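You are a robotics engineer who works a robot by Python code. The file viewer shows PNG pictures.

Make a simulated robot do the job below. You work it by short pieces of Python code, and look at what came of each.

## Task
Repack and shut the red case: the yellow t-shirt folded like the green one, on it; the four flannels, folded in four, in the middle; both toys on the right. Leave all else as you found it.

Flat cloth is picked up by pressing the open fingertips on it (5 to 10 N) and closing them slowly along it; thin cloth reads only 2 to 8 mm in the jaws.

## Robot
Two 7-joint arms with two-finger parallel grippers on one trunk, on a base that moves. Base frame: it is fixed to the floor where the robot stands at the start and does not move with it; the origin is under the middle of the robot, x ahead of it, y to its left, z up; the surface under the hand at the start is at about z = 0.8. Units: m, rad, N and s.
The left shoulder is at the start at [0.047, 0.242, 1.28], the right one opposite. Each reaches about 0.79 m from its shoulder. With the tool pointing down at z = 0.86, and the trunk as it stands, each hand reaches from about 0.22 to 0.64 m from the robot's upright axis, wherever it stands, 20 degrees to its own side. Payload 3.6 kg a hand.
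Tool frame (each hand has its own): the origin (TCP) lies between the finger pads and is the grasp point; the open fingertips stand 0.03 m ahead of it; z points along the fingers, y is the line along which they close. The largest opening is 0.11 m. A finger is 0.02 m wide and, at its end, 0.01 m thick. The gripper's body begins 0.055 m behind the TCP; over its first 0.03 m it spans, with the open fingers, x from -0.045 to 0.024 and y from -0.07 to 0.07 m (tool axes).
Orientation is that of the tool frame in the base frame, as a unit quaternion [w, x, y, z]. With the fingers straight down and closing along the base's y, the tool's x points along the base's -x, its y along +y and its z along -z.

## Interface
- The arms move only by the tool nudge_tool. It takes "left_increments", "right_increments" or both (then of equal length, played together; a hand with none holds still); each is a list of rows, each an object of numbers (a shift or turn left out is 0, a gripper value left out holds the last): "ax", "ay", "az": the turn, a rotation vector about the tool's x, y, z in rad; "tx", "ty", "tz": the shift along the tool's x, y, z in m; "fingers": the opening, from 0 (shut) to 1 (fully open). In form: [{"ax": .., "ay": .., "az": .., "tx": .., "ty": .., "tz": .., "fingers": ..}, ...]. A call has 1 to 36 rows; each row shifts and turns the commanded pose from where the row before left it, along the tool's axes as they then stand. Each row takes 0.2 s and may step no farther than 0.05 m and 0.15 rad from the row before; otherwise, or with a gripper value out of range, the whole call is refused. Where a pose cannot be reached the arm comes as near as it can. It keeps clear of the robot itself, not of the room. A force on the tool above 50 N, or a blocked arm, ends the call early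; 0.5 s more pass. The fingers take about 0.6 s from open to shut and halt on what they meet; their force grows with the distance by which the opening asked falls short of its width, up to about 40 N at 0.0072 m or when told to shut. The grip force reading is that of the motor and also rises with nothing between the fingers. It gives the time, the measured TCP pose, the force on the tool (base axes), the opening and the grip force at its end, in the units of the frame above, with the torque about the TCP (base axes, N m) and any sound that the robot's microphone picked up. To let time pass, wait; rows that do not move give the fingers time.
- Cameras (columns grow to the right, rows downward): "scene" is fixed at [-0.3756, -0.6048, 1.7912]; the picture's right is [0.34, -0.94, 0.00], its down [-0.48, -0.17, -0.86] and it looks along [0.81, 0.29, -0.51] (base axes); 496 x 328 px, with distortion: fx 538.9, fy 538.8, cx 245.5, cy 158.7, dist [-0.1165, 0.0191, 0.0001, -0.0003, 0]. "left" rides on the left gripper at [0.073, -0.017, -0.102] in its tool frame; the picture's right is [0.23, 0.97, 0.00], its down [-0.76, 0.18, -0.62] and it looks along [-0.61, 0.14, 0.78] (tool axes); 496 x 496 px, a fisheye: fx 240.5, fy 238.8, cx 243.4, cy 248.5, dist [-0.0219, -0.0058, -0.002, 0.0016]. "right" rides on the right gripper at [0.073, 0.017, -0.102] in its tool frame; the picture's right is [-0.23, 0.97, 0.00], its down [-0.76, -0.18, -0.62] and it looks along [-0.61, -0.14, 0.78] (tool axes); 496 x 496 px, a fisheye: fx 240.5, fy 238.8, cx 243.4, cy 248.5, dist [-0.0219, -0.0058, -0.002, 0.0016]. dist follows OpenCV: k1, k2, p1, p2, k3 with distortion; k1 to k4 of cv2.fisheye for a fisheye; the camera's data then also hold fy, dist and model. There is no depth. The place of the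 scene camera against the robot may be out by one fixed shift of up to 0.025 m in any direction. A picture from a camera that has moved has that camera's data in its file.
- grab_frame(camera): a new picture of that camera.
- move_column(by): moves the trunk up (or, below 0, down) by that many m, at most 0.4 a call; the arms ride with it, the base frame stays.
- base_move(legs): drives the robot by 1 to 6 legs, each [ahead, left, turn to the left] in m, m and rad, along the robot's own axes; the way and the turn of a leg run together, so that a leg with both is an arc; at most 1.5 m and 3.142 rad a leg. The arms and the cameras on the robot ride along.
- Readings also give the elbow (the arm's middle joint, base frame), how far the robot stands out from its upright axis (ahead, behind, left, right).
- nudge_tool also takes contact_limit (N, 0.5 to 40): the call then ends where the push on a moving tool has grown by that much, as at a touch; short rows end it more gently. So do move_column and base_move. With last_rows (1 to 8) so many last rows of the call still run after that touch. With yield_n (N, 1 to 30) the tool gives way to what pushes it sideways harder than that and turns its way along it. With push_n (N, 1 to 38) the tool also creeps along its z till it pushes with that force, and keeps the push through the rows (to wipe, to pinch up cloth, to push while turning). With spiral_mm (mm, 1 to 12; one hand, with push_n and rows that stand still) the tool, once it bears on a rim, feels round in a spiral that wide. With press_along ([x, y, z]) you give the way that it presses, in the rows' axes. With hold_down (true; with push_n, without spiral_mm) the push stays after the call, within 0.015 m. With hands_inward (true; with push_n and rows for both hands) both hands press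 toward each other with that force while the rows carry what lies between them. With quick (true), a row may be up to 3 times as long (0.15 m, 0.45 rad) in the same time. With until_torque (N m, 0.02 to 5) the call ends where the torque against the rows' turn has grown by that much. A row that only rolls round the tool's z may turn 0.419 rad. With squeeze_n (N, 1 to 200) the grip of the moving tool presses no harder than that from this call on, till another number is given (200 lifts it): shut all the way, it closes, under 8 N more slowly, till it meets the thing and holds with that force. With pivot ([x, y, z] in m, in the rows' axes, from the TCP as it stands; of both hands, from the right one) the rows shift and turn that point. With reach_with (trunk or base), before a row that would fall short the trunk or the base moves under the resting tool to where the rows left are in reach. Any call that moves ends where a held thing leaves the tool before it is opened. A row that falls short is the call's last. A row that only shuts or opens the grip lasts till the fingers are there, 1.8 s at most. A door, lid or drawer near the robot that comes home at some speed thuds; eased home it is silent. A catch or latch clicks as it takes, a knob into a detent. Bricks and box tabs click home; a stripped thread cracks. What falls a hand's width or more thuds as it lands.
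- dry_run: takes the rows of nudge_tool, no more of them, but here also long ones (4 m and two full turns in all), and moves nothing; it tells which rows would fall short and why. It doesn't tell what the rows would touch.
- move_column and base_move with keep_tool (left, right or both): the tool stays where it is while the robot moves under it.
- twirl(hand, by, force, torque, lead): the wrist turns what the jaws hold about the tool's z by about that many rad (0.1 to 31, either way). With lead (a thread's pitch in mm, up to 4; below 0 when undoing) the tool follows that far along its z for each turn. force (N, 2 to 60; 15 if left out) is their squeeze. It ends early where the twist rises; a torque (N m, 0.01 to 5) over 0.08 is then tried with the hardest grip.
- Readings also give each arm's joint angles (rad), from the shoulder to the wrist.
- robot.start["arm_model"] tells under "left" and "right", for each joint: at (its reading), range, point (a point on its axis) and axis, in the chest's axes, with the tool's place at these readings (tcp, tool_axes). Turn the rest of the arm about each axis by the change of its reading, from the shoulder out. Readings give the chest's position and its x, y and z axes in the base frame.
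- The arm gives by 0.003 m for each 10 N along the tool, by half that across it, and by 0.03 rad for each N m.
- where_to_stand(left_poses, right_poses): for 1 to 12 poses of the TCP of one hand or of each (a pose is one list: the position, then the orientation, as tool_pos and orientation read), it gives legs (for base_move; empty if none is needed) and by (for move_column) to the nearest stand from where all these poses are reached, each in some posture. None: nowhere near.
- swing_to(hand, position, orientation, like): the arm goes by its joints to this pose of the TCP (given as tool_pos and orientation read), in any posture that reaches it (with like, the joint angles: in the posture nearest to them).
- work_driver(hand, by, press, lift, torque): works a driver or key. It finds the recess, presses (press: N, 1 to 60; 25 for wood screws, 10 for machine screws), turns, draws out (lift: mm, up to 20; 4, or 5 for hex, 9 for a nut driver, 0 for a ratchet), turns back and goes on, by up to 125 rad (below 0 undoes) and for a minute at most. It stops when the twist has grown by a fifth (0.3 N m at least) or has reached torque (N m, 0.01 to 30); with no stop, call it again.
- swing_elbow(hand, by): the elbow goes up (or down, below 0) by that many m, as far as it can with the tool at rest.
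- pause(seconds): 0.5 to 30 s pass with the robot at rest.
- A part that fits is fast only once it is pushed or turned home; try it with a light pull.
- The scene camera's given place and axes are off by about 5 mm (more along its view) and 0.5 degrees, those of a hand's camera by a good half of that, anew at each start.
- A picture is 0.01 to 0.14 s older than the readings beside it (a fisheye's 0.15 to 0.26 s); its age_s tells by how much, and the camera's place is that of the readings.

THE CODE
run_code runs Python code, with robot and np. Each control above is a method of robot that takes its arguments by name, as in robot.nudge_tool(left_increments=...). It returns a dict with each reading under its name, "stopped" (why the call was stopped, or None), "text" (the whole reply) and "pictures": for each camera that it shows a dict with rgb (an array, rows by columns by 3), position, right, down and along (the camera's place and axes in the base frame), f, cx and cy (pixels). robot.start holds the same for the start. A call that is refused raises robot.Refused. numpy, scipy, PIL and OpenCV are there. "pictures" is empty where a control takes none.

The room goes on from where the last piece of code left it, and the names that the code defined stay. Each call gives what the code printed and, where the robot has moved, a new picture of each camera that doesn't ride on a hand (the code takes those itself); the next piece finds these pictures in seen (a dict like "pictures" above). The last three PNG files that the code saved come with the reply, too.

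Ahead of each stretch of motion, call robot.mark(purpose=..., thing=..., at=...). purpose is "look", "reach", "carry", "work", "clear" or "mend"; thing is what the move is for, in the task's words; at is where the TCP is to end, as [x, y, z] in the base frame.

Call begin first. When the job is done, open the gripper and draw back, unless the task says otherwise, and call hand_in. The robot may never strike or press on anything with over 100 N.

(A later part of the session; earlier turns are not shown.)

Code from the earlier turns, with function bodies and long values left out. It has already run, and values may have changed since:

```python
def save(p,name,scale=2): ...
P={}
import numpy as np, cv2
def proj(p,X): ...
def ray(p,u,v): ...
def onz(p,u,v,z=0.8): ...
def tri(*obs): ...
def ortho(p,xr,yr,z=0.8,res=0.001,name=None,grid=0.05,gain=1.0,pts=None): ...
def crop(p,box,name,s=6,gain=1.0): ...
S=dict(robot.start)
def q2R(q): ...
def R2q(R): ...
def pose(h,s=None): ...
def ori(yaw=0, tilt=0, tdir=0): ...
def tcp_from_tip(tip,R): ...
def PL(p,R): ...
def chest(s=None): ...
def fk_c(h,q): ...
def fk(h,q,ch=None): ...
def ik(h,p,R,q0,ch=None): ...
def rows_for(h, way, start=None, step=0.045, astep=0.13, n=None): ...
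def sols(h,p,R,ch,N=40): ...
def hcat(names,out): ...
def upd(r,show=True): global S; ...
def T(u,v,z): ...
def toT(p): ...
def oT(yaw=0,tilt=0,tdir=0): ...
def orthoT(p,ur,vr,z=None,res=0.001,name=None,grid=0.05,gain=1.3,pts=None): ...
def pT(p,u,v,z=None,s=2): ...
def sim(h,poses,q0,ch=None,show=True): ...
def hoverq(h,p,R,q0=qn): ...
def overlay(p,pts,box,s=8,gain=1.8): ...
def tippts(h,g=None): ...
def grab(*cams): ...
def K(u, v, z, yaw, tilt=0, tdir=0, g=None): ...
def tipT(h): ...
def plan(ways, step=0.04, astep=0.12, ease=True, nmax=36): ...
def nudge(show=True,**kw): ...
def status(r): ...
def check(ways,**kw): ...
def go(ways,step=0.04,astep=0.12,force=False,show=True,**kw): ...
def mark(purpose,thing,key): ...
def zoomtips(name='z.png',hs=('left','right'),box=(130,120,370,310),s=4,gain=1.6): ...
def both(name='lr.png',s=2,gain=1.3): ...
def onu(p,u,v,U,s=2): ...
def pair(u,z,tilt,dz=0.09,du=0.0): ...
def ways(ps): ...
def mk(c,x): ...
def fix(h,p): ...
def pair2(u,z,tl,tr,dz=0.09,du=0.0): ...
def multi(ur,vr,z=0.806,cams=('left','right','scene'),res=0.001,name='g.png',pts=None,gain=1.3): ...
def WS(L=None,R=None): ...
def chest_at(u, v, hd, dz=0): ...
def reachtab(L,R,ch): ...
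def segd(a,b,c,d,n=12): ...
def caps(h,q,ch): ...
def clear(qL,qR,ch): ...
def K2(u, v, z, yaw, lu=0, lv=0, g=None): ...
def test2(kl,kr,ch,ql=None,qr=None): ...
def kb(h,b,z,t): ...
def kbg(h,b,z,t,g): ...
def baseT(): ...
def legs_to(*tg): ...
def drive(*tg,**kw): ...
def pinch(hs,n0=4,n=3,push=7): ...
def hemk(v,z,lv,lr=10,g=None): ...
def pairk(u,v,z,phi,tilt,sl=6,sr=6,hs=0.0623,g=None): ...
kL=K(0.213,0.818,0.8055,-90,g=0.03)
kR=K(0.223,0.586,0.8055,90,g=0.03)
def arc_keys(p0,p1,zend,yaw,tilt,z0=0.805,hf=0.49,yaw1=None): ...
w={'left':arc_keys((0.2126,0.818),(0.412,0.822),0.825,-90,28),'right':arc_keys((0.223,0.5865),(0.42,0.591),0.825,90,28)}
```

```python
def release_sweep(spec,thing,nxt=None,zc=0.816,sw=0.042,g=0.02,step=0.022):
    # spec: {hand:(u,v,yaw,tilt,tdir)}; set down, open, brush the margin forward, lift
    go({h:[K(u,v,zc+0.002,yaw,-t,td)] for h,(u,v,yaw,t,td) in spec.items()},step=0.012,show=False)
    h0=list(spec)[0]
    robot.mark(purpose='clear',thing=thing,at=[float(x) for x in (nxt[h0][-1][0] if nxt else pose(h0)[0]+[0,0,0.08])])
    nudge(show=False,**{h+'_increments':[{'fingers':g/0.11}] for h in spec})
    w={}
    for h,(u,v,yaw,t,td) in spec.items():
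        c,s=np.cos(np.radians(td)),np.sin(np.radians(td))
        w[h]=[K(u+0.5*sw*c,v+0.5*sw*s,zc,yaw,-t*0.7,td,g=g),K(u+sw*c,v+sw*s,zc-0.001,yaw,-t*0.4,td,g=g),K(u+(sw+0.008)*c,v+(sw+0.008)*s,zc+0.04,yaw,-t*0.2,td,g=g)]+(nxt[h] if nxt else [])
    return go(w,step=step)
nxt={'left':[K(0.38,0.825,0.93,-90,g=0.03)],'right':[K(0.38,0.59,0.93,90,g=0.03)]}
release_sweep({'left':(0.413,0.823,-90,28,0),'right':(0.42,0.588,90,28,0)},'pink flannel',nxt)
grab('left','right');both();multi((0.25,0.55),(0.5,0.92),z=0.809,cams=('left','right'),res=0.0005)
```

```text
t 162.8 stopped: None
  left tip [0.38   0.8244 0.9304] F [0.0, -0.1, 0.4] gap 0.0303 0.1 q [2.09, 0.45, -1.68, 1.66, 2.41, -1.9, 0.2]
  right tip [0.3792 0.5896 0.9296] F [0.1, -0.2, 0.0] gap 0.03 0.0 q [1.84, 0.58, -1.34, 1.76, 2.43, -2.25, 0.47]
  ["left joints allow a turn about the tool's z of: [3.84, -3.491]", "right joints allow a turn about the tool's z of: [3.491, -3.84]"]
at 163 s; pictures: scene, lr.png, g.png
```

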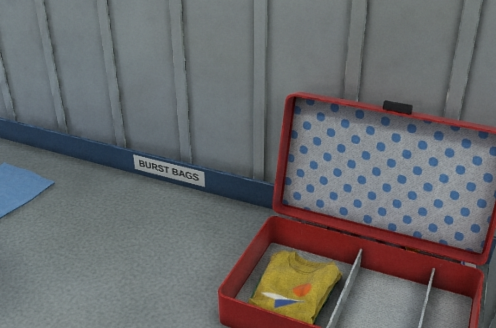

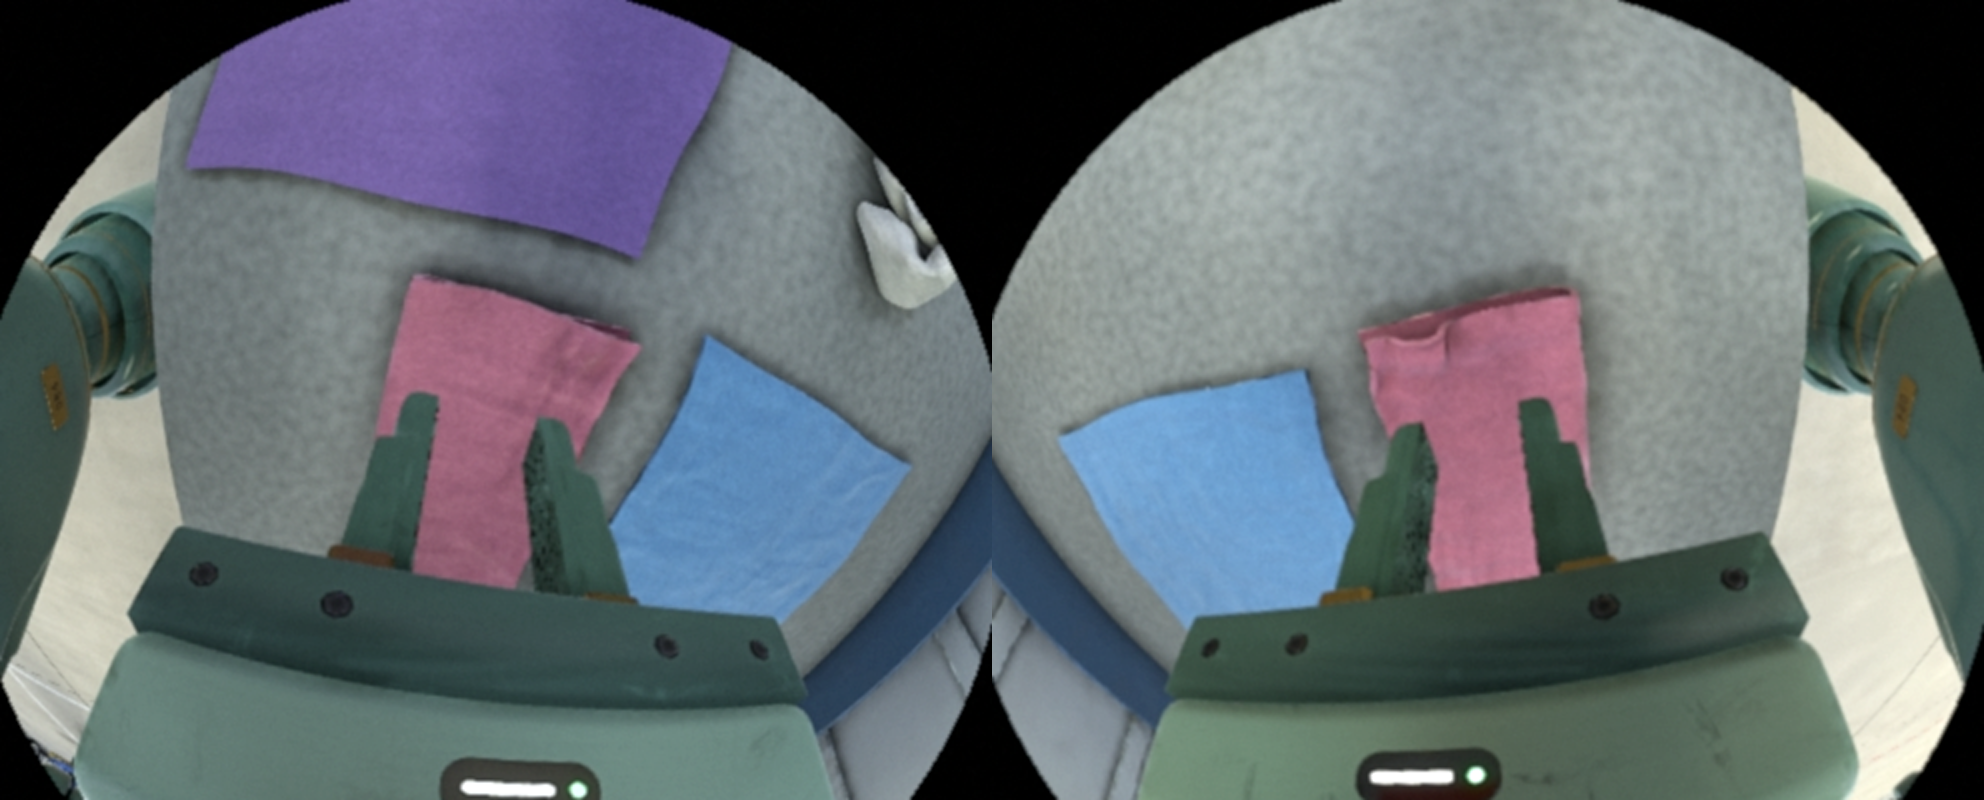

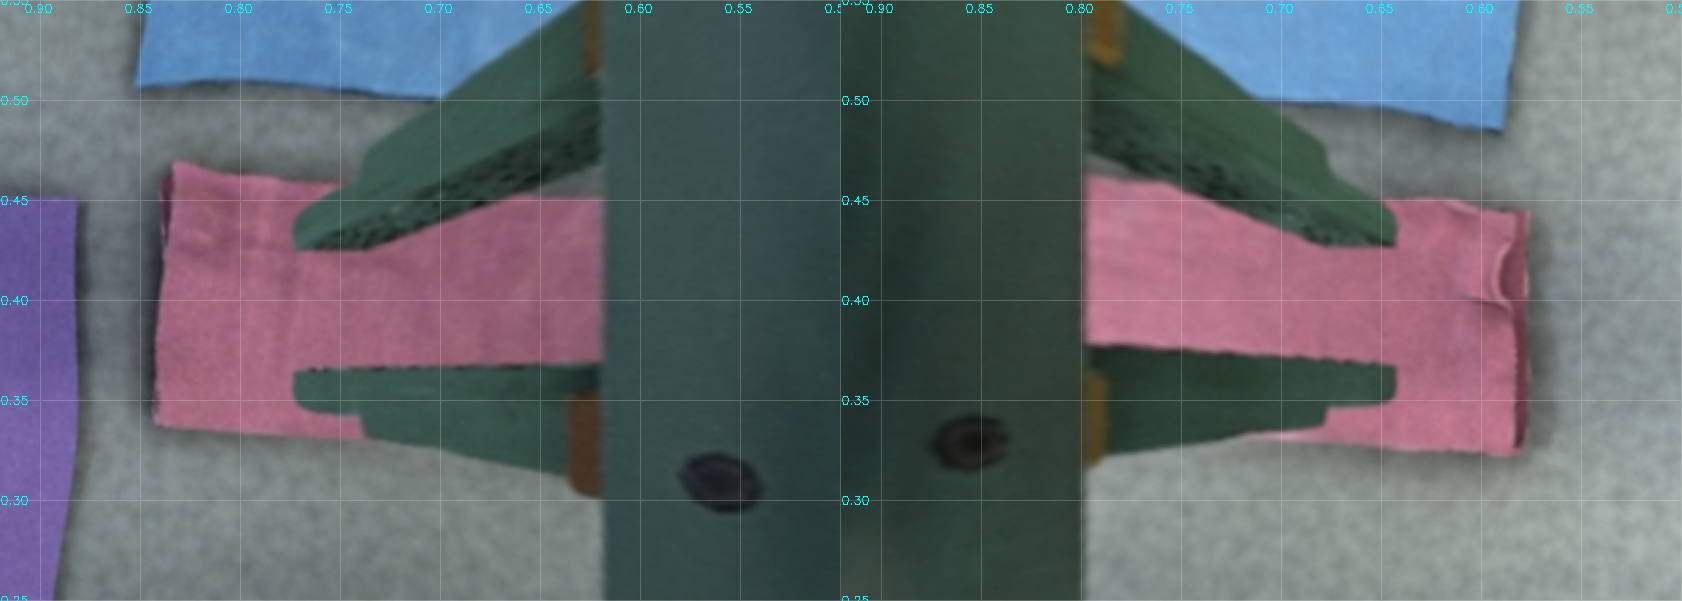

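```python
mark('reach','purple flannel',K(0.23,1.14,0.806,-90))
drive((-0.135,1.025,0))
grab('left','right');P8=dict(P);both();multi((0.12,0.85),(0.8,1.27),z=0.805,cams=('left','right'),res=0.0007)
```

```text
t 165.0 stopped: None
  left tip [0.3954 1.1238 0.9304] F [-0.2, 0.1, 0.6] gap 0.0303 0.1 q [2.09, 0.45, -1.67, 1.65, 2.41, -1.9, 0.2]
  right tip [0.3873 0.889  0.9298] F [0.0, -0.1, 0.0] gap 0.03 0.0 q [1.84, 0.58, -1.34, 1.76, 2.43, -2.25, 0.46]
  base [-0.133  1.027  0.286]
at 165 s; pictures: scene, lr.png, g.png
```

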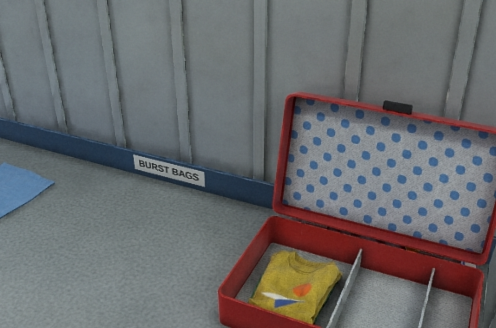

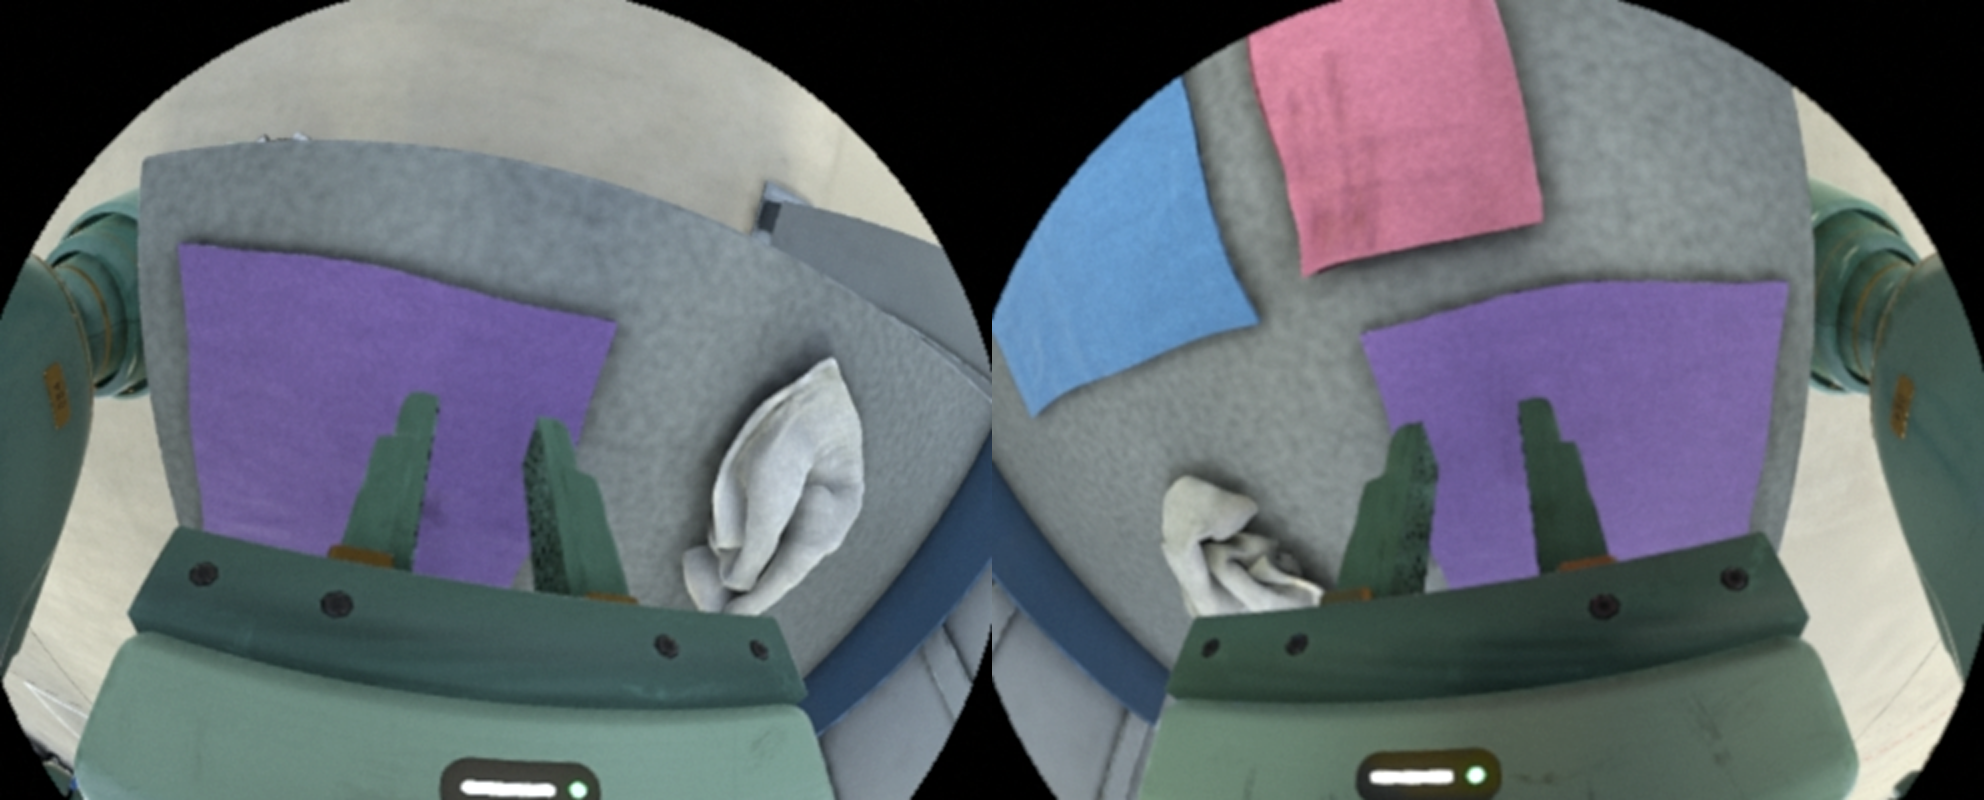

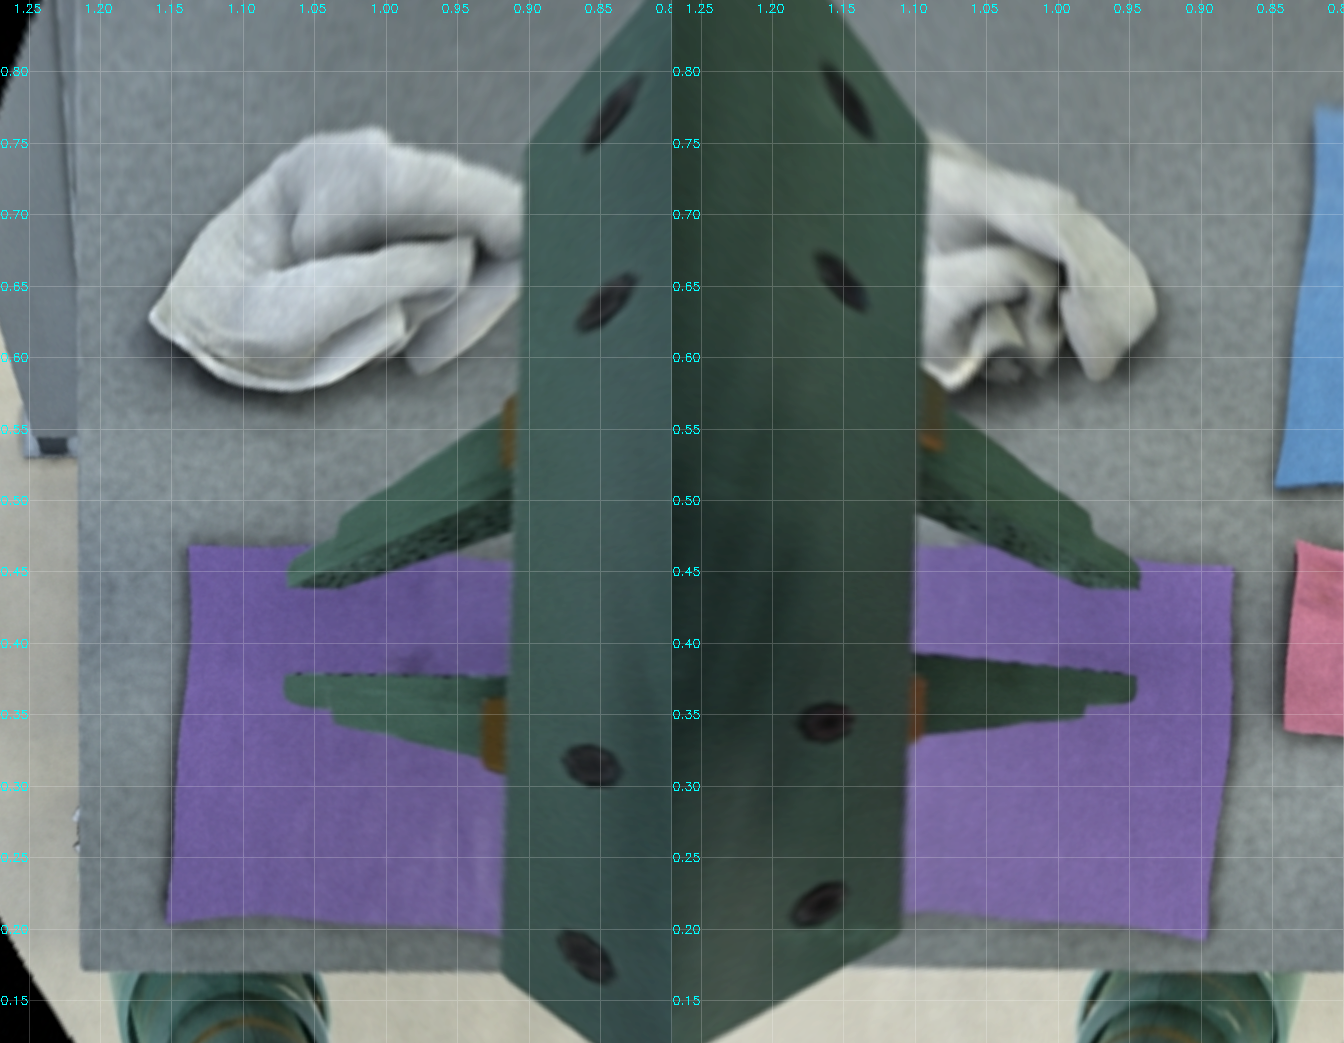

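```python
def fold1_pinch(NL,NR,FL,FR,thing,g=0.03,ins=0.017):
    NL,NR,FL,FR=[np.array(x,float) for x in (NL,NR,FL,FR)]
    d=(FL-NL)+(FR-NR);d/=np.linalg.norm(d);n=np.array([-d[1],d[0]]);yw=np.degrees(np.arctan2(d[1],d[0]))
    gl=NL+d*(0.0065+g/2)-n*ins;gr=NR+d*(0.0065+g/2)+n*ins
    kL=K(gl[0],gl[1],0.8065,-90+yw,g=g);kR=K(gr[0],gr[1],0.8055,90+yw,g=g)
    mark('reach',thing,kL)
    go({'left':[K(gl[0]+0.015,gl[1],0.86,-90+yw,g=g),K(gl[0],gl[1],0.828,-90+yw,g=g),kL],'right':[K(gr[0]+0.015,gr[1],0.86,90+yw,g=g),K(gr[0],gr[1],0.828,90+yw,g=g),kR]},step=0.03,show=False)
    robot.mark(purpose='work',thing=thing,at=S['left_tool_pos'])
    pinch(['left','right'],n0=3,n=4,push=7)
    el=FL-d*0.044-n*ins;er=FR-d*0.044+n*ins
    return gl,gr,el,er,yw
gl,gr,el,er,yw=fold1_pinch((0.204,1.152),(0.191,0.895),(0.468,1.138),(0.453,0.877),'purple flannel')
grab('left','right');zoomtips()
```

```text
t 174.7 stopped: None
  left tip [0.2245 1.1341 0.8059] F [1.4, -1.2, 6.5] gap 0.0039 39.9 q [1.9, 0.57, -1.83, 2.35, 1.94, -1.64, 0.65]
  right tip [0.2139 0.9115 0.8043] F [1.2, 1.1, 7.0] gap 0.0081 13.2 q [1.57, 0.64, -1.53, 2.41, 2.02, -2.03, 0.93]
  ["left joints allow a turn about the tool's z of: [4.189, -2.443]", "right joints allow a turn about the tool's z of: [2.269, -4.363]"]
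at 175 s; pictures: scene, z.png
```

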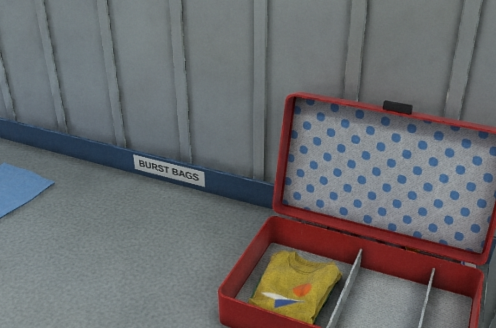

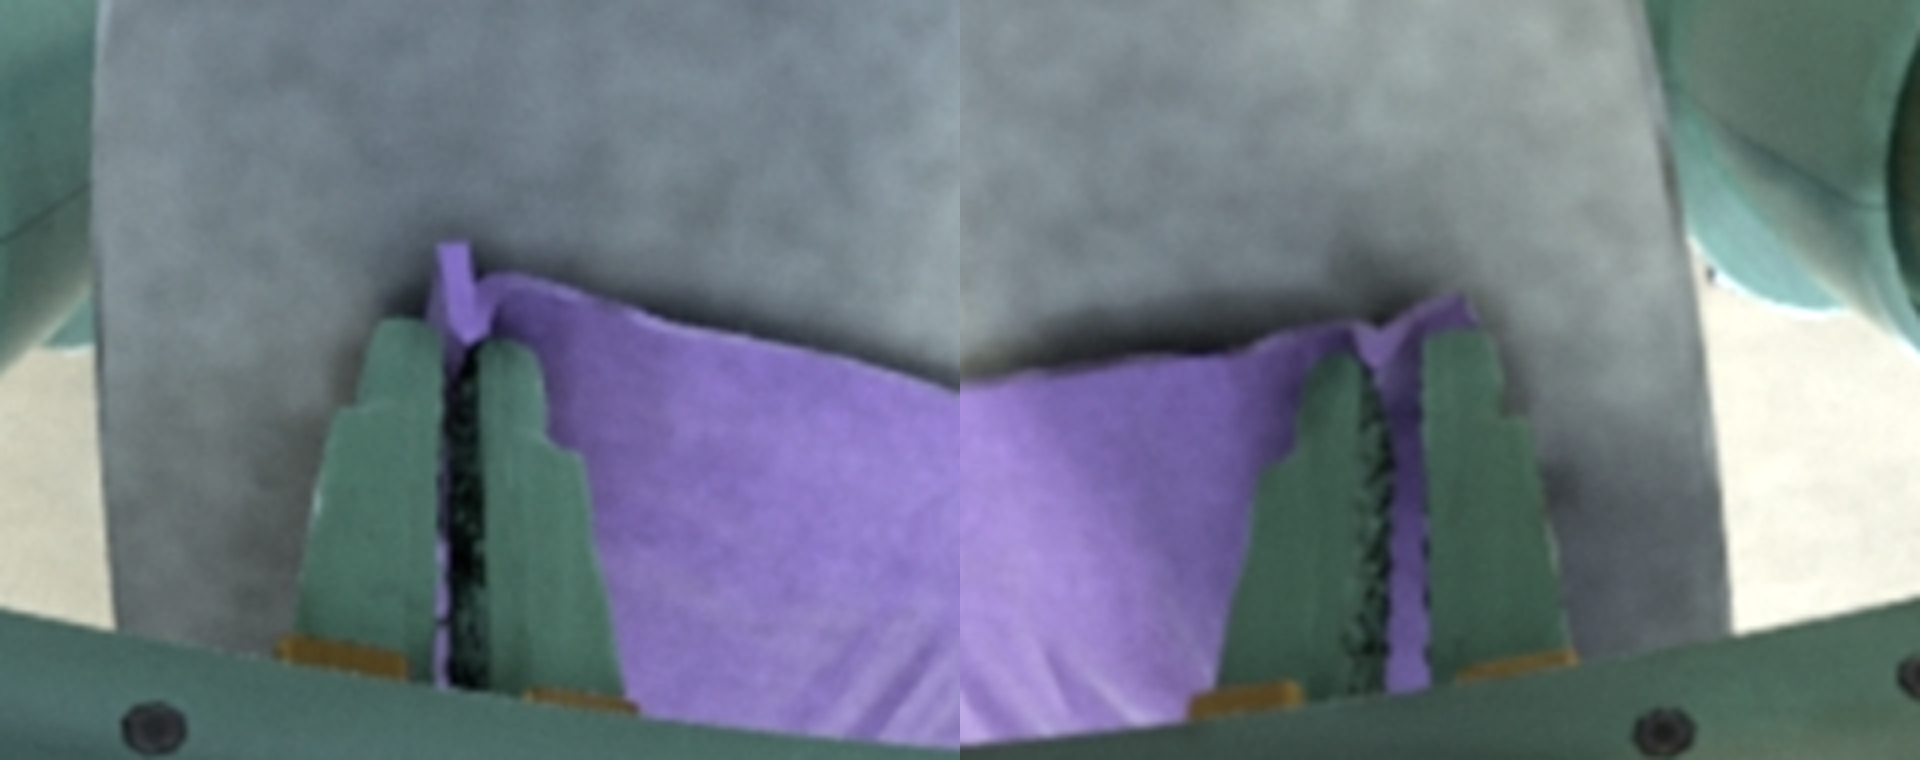

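```python
def ease(hs,dz=0.002):
    return nudge(**{h+'_increments':[{'tz':-dz,'fingers':0.0},{'fingers':0.0}] for h in hs},show=False)
ease(['left','right']);print(S['left_finger_gap'],S['right_finger_gap'],S['right_gripper_force'])
w={'left':arc_keys(gl,el,0.825,-90+yw,28),'right':arc_keys(gr,er,0.825,90+yw,28)}
mark('work','purple flannel',w['left'][-1])
go(w,step=0.022)
grab('left','right');both();multi((0.25,0.55),(0.82,1.22),z=0.806,cams=('left','right'),res=0.0005)
```

```text
0.0039 0.0078 11.4
t 178.7 stopped: None
  left tip [0.4231 1.1235 0.8231] F [-0.2, -1.1, 0.6] gap 0.0039 39.8 q [1.79, 0.12, -1.74, 0.84, 2.78, -2.27, -0.1]
  right tip [0.4105 0.8968 0.8223] F [0.5, 0.8, 0.6] gap 0.0024 40.1 q [1.68, 0.32, -1.48, 1.06, 2.68, -2.37, 0.17]
  ["left joints allow a turn about the tool's z of: [3.316, -3.142]", "right joints allow a turn about the tool's z of: [3.142, -3.491]"]
at 179 s; pictures: scene, lr.png, g.png
```

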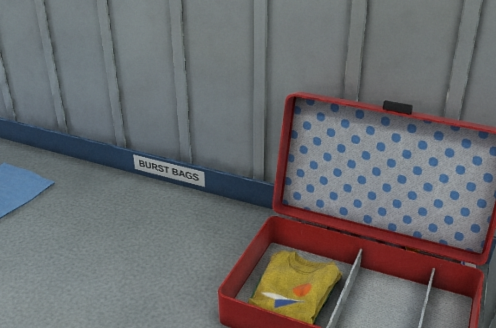

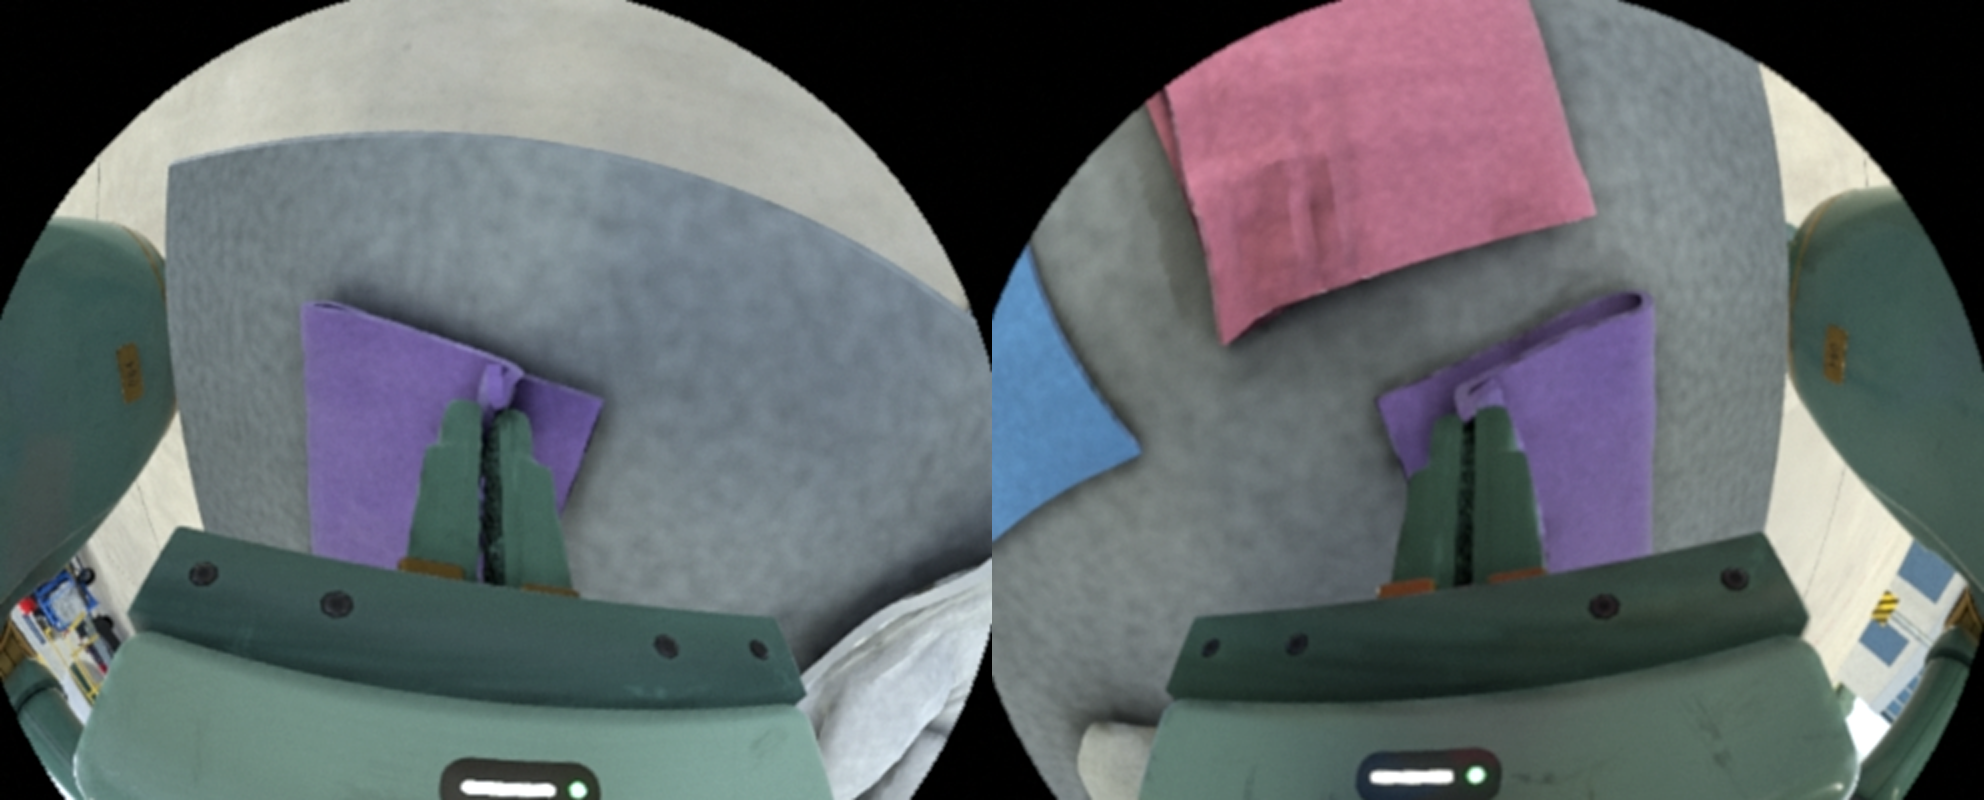

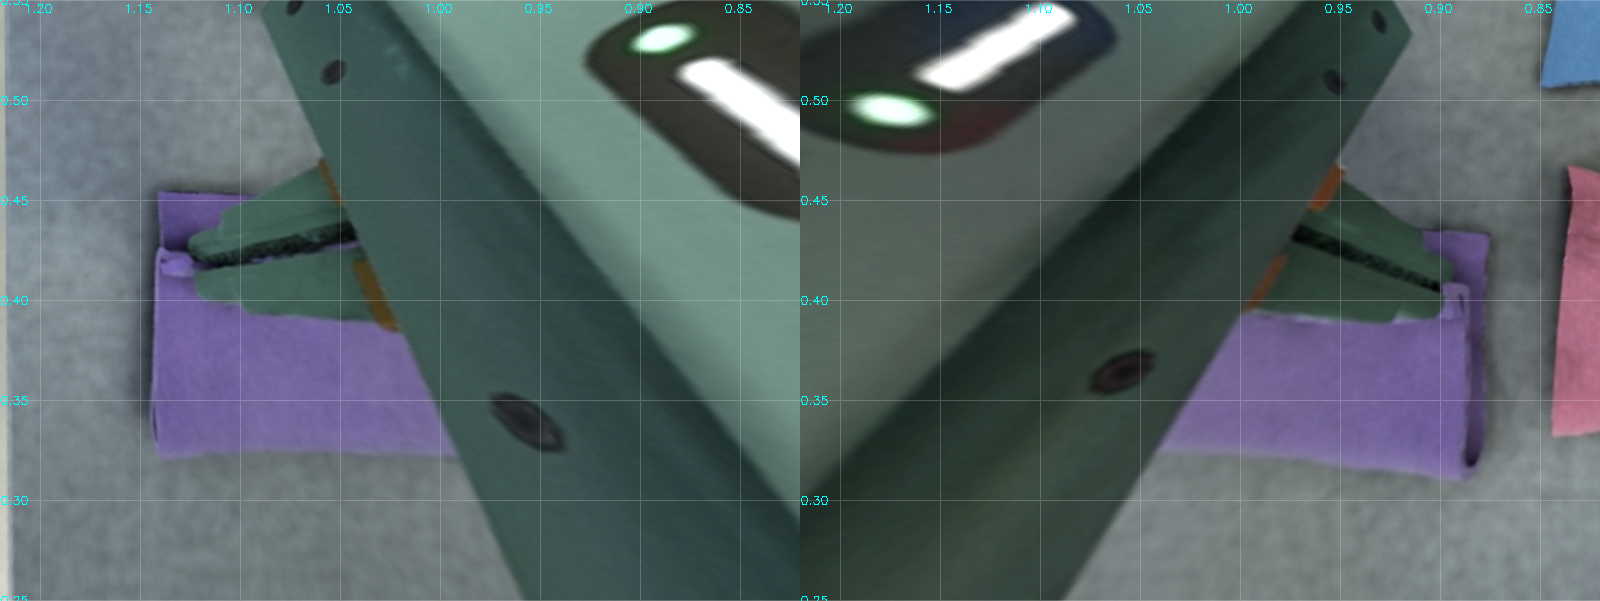

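```python
nxt={'left':[K(0.41,1.20,0.90,-135,g=0.03),K(0.39,1.30,0.92,-180,g=0.04)],'right':[K(0.40,0.94,0.90,45,g=0.03),K(0.39,1.0,0.92,0,g=0.04)]}
release_sweep({'left':(0.424,1.1235,-90+yw,28,yw),'right':(0.405,0.895,90+yw,28,yw)},'purple flannel',nxt,zc=0.818)
mark('reach','purple flannel',K(0.39,1.12,0.81,-180))
drive((-0.12,0.83,0))
grab('left','right');both();multi((0.25,0.55),(0.52,1.22),z=0.809,cams=('left','right'),res=0.0007)
```

```text
t 189.0 stopped: None
  left tip [0.3902 1.2999 0.9204] F [0.2, 0.1, 0.6] gap 0.0408 0.1 q [1.78, 0.9, -1.29, 1.8, 2.42, -2.28, -1.42]
  right tip [0.39   1.0002 0.9193] F [0.1, -0.2, 0.1] gap 0.0384 0.1 q [2.09, 0.27, -1.7, 1.57, 2.39, -1.83, 1.87]
  ["left joints allow a turn about the tool's z of: [1.92, -5.061]", "right joints allow a turn about the tool's z of: [1.745, -5.411]"]
t 191.1 stopped: None
  left tip [0.404  1.1055 0.9207] F [0.2, 0.3, 0.4] gap 0.0408 0.0 q [1.78, 0.9, -1.29, 1.8, 2.42, -2.28, -1.42]
  right tip [0.4033 0.8057 0.9193] F [0.0, -0.2, 0.1] gap 0.0384 0.0 q [2.08, 0.27, -1.7, 1.57, 2.39, -1.83, 1.87]
  base [-0.12   0.835  0.172]
at 191 s; pictures: scene, lr.png, g.png
```

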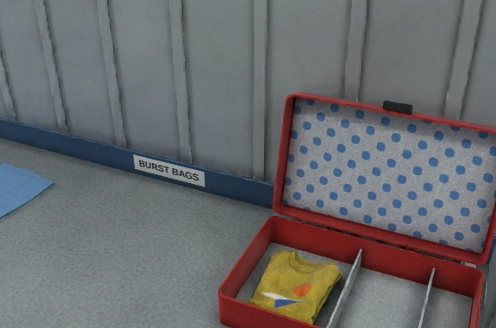

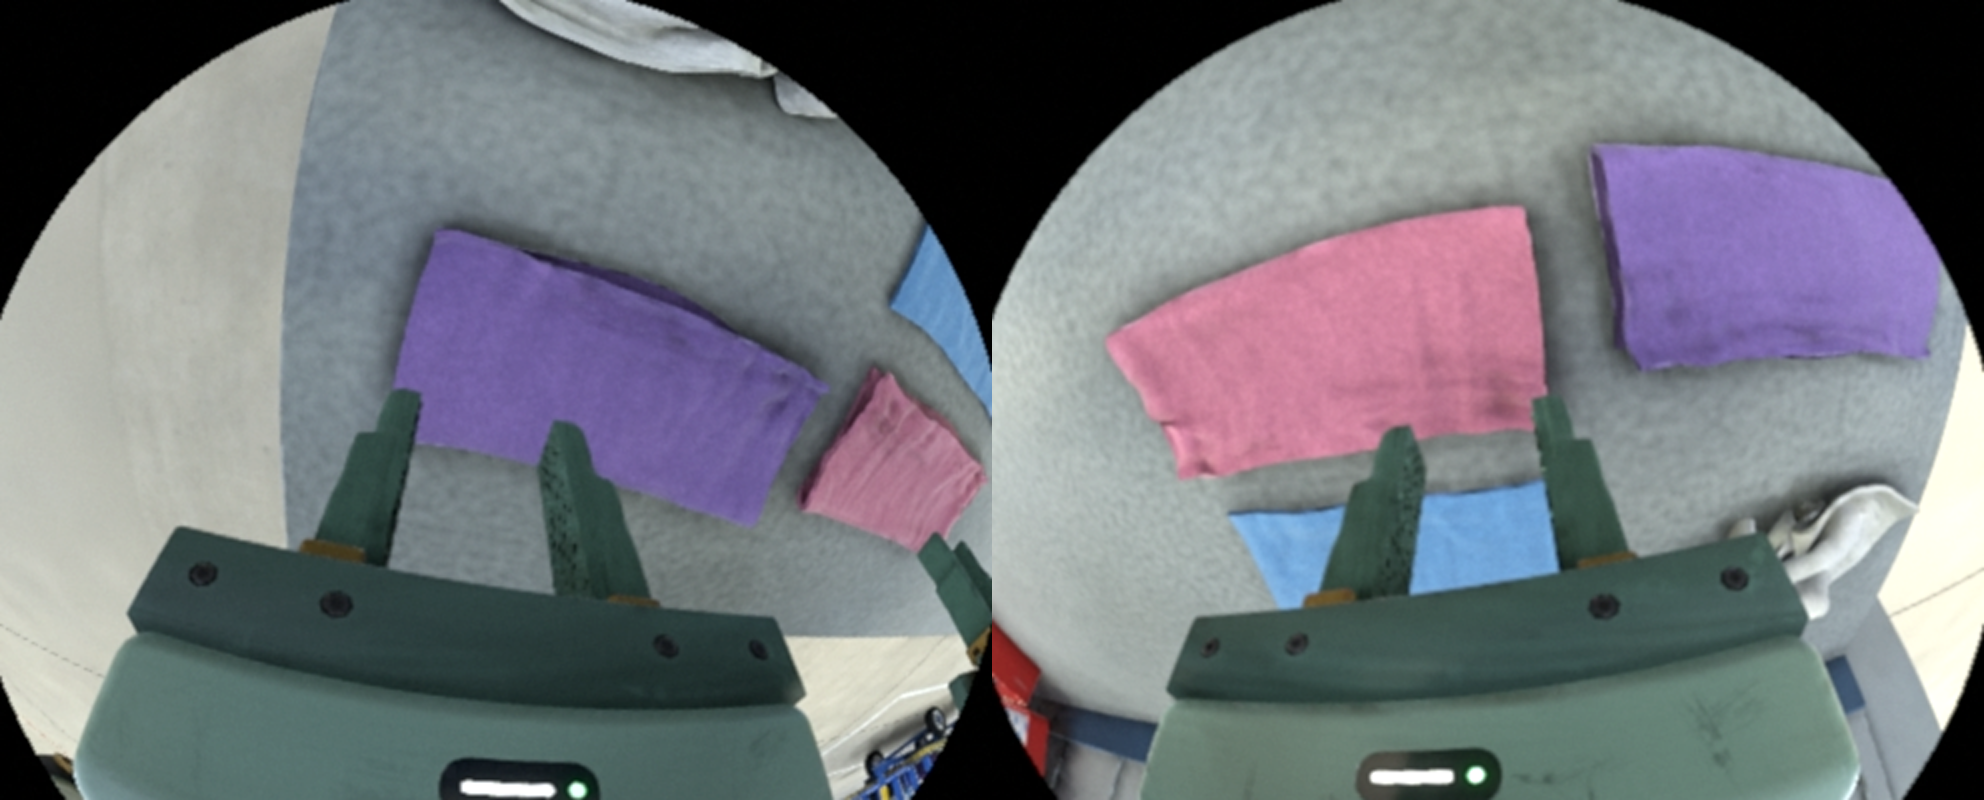

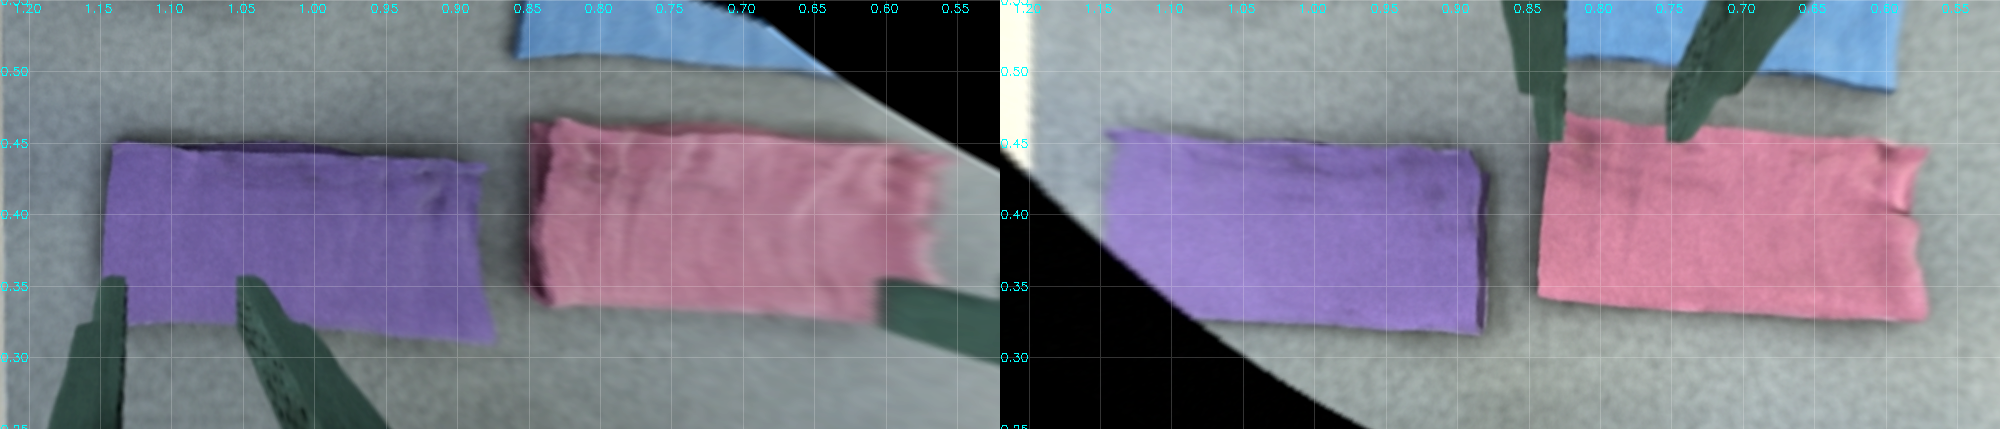

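```python
td=-93.5
kL=K(0.387,1.128,0.809,-183.5,8,td,g=0.04);kR=K(0.404,0.82,0.808,-3.5,8,td,g=0.04)
go({'left':[K(0.387,1.128,0.85,-183.5,6,td,g=0.04),kL],'right':[K(0.404,0.82,0.85,-3.5,6,td,g=0.04),kR]},step=0.025)
grab('left','right');zoomtips()
```

```text
t 193.3 stopped: None
  left tip [0.3873 1.1277 0.8085] F [0.3, 0.7, 1.4] gap 0.0399 0.0 q [1.35, 1.03, -1.11, 1.85, 2.09, -1.93, -1.83]
  right tip [0.4038 0.8202 0.8085] F [0.5, 0.0, 1.9] gap 0.0384 0.0 q [1.92, 0.11, -1.84, 1.45, 2.2, -1.75, 1.92]
  ["left joints allow a turn about the tool's z of: [1.222, -5.061]", "right joints allow a turn about the tool's z of: [1.571, -5.411]"]
at 193 s; pictures: scene, z.png
```

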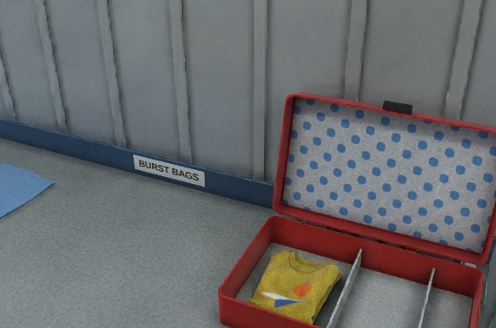

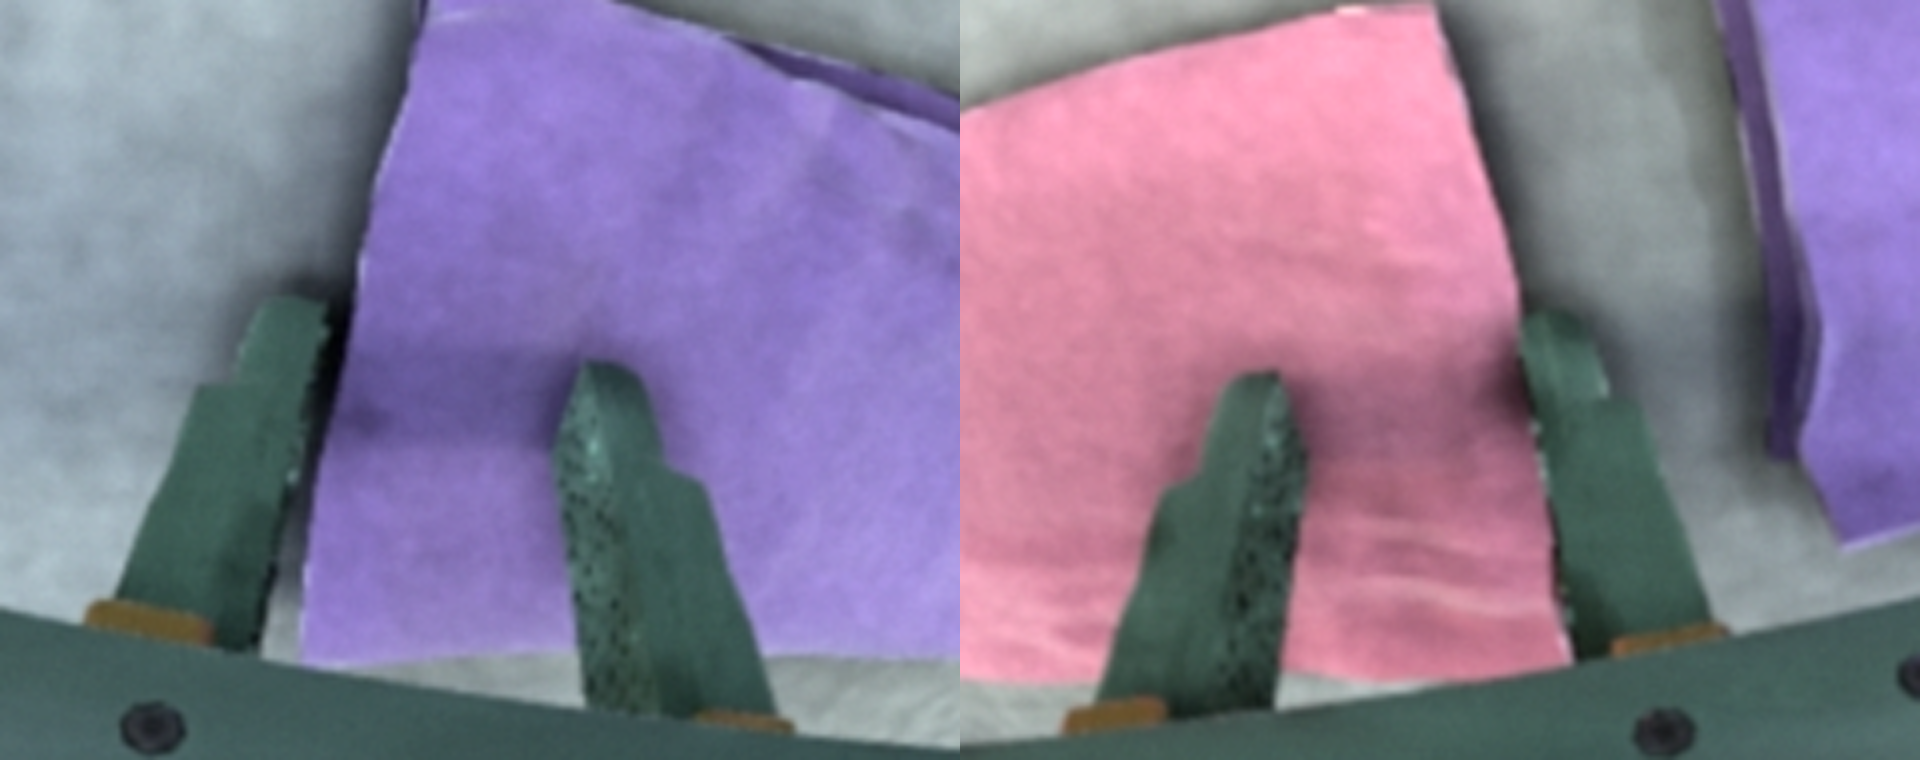

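```python
robot.mark(purpose='work',thing='purple and pink flannels',at=S['left_tool_pos'])
r=pinch(['left','right'],n0=3,n=5,push=6)
grab('left','right');zoomtips()
```

```text
t 200.8 stopped: None
  left tip [0.387  1.1273 0.8085] F [0.2, -0.6, 5.9] gap 0.0087 11.0 q [1.35, 1.04, -1.11, 1.85, 2.08, -1.92, -1.84]
  right tip [0.4036 0.8192 0.8062] F [-0.5, 0.0, 5.8] gap 0.0078 34.4 q [1.91, 0.11, -1.84, 1.44, 2.2, -1.75, 1.92]
  ["left joints allow a turn about the tool's z of: [1.222, -5.061]", "right joints allow a turn about the tool's z of: [1.571, -5.411]"]
at 201 s; pictures: scene, z.png
```

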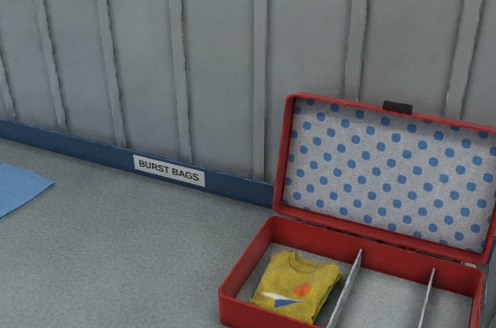

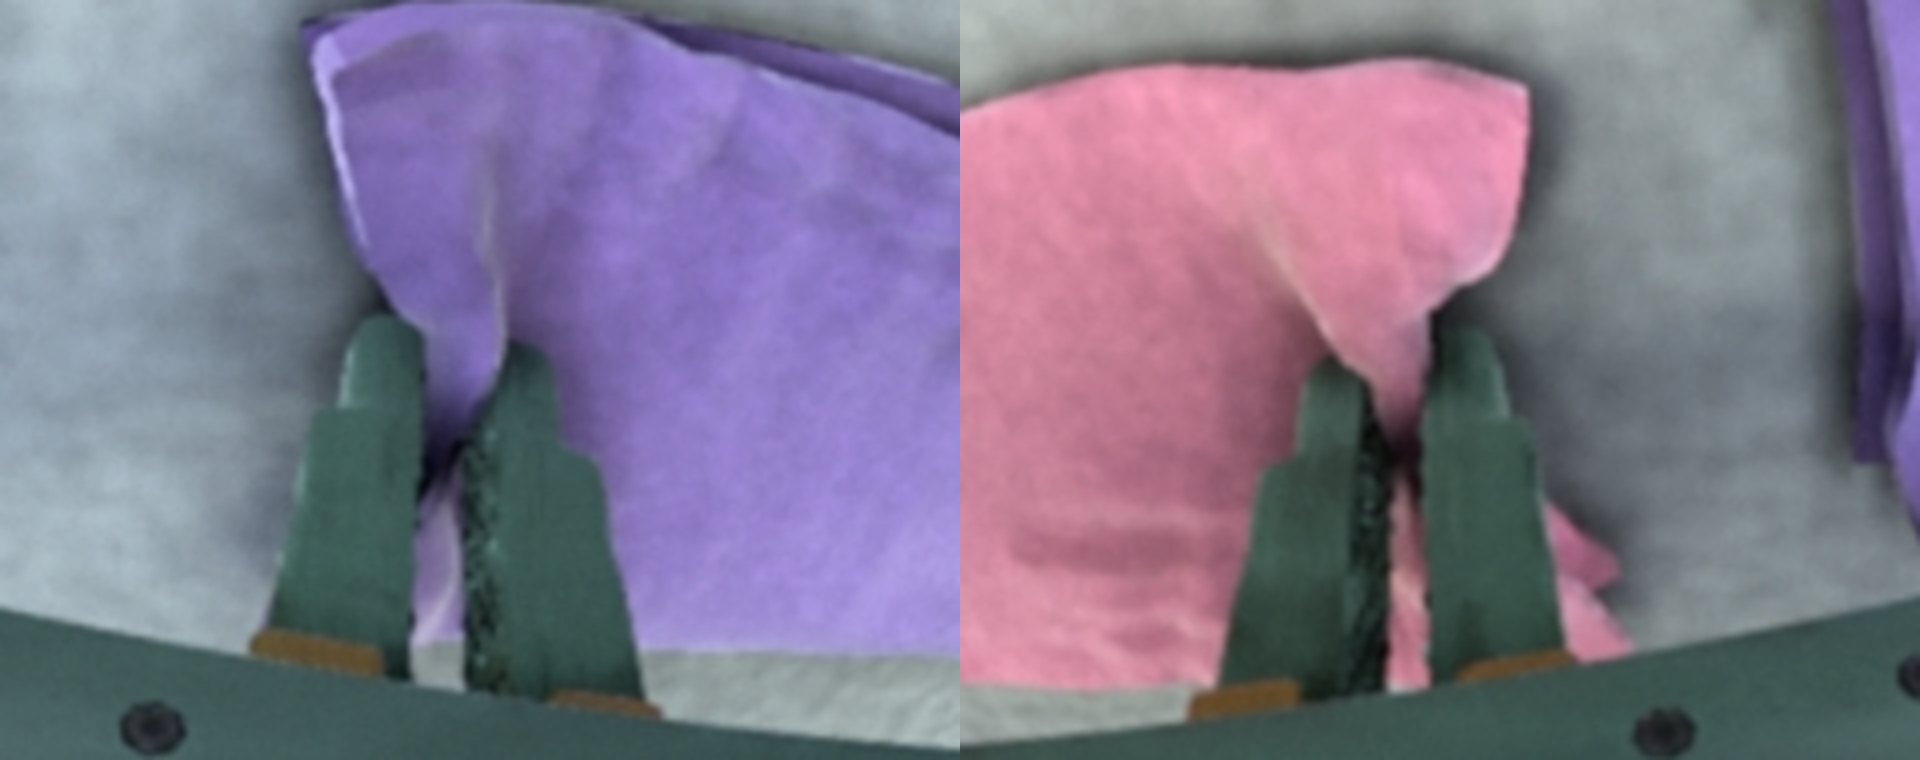

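```python
w={'left':arc_keys((0.387,1.127),(0.379,0.931),0.835,-183.5,18,z0=0.81),'right':arc_keys((0.4036,0.819),(0.39,0.631),0.835,-3.5,26,z0=0.81)}
check(w)
mark('work','purple and pink flannels',w['left'][-1])
go({h:w[h][:2] for h in w},step=0.02)
grab('left','right');zoomtips(box=(100,60,400,310),s=3)
```

```text
9 rows: every row is in reach
t 203.4 stopped: None
  left tip [0.3852 1.0774 0.8858] F [0.2, 0.1, 0.0] gap 0.0084 9.8 q [1.74, 0.84, -1.36, 1.91, 2.34, -2.28, -1.32]
  right tip [0.3999 0.7723 0.8831] F [0.2, -0.3, -0.2] gap 0.0075 32.9 q [1.98, 0.47, -1.68, 1.74, 2.22, -1.65, 1.81]
  ["left joints allow a turn about the tool's z of: [2.094, -4.887]", "right joints allow a turn about the tool's z of: [1.92, -5.411]"]
at 203 s; pictures: scene, z.png
```

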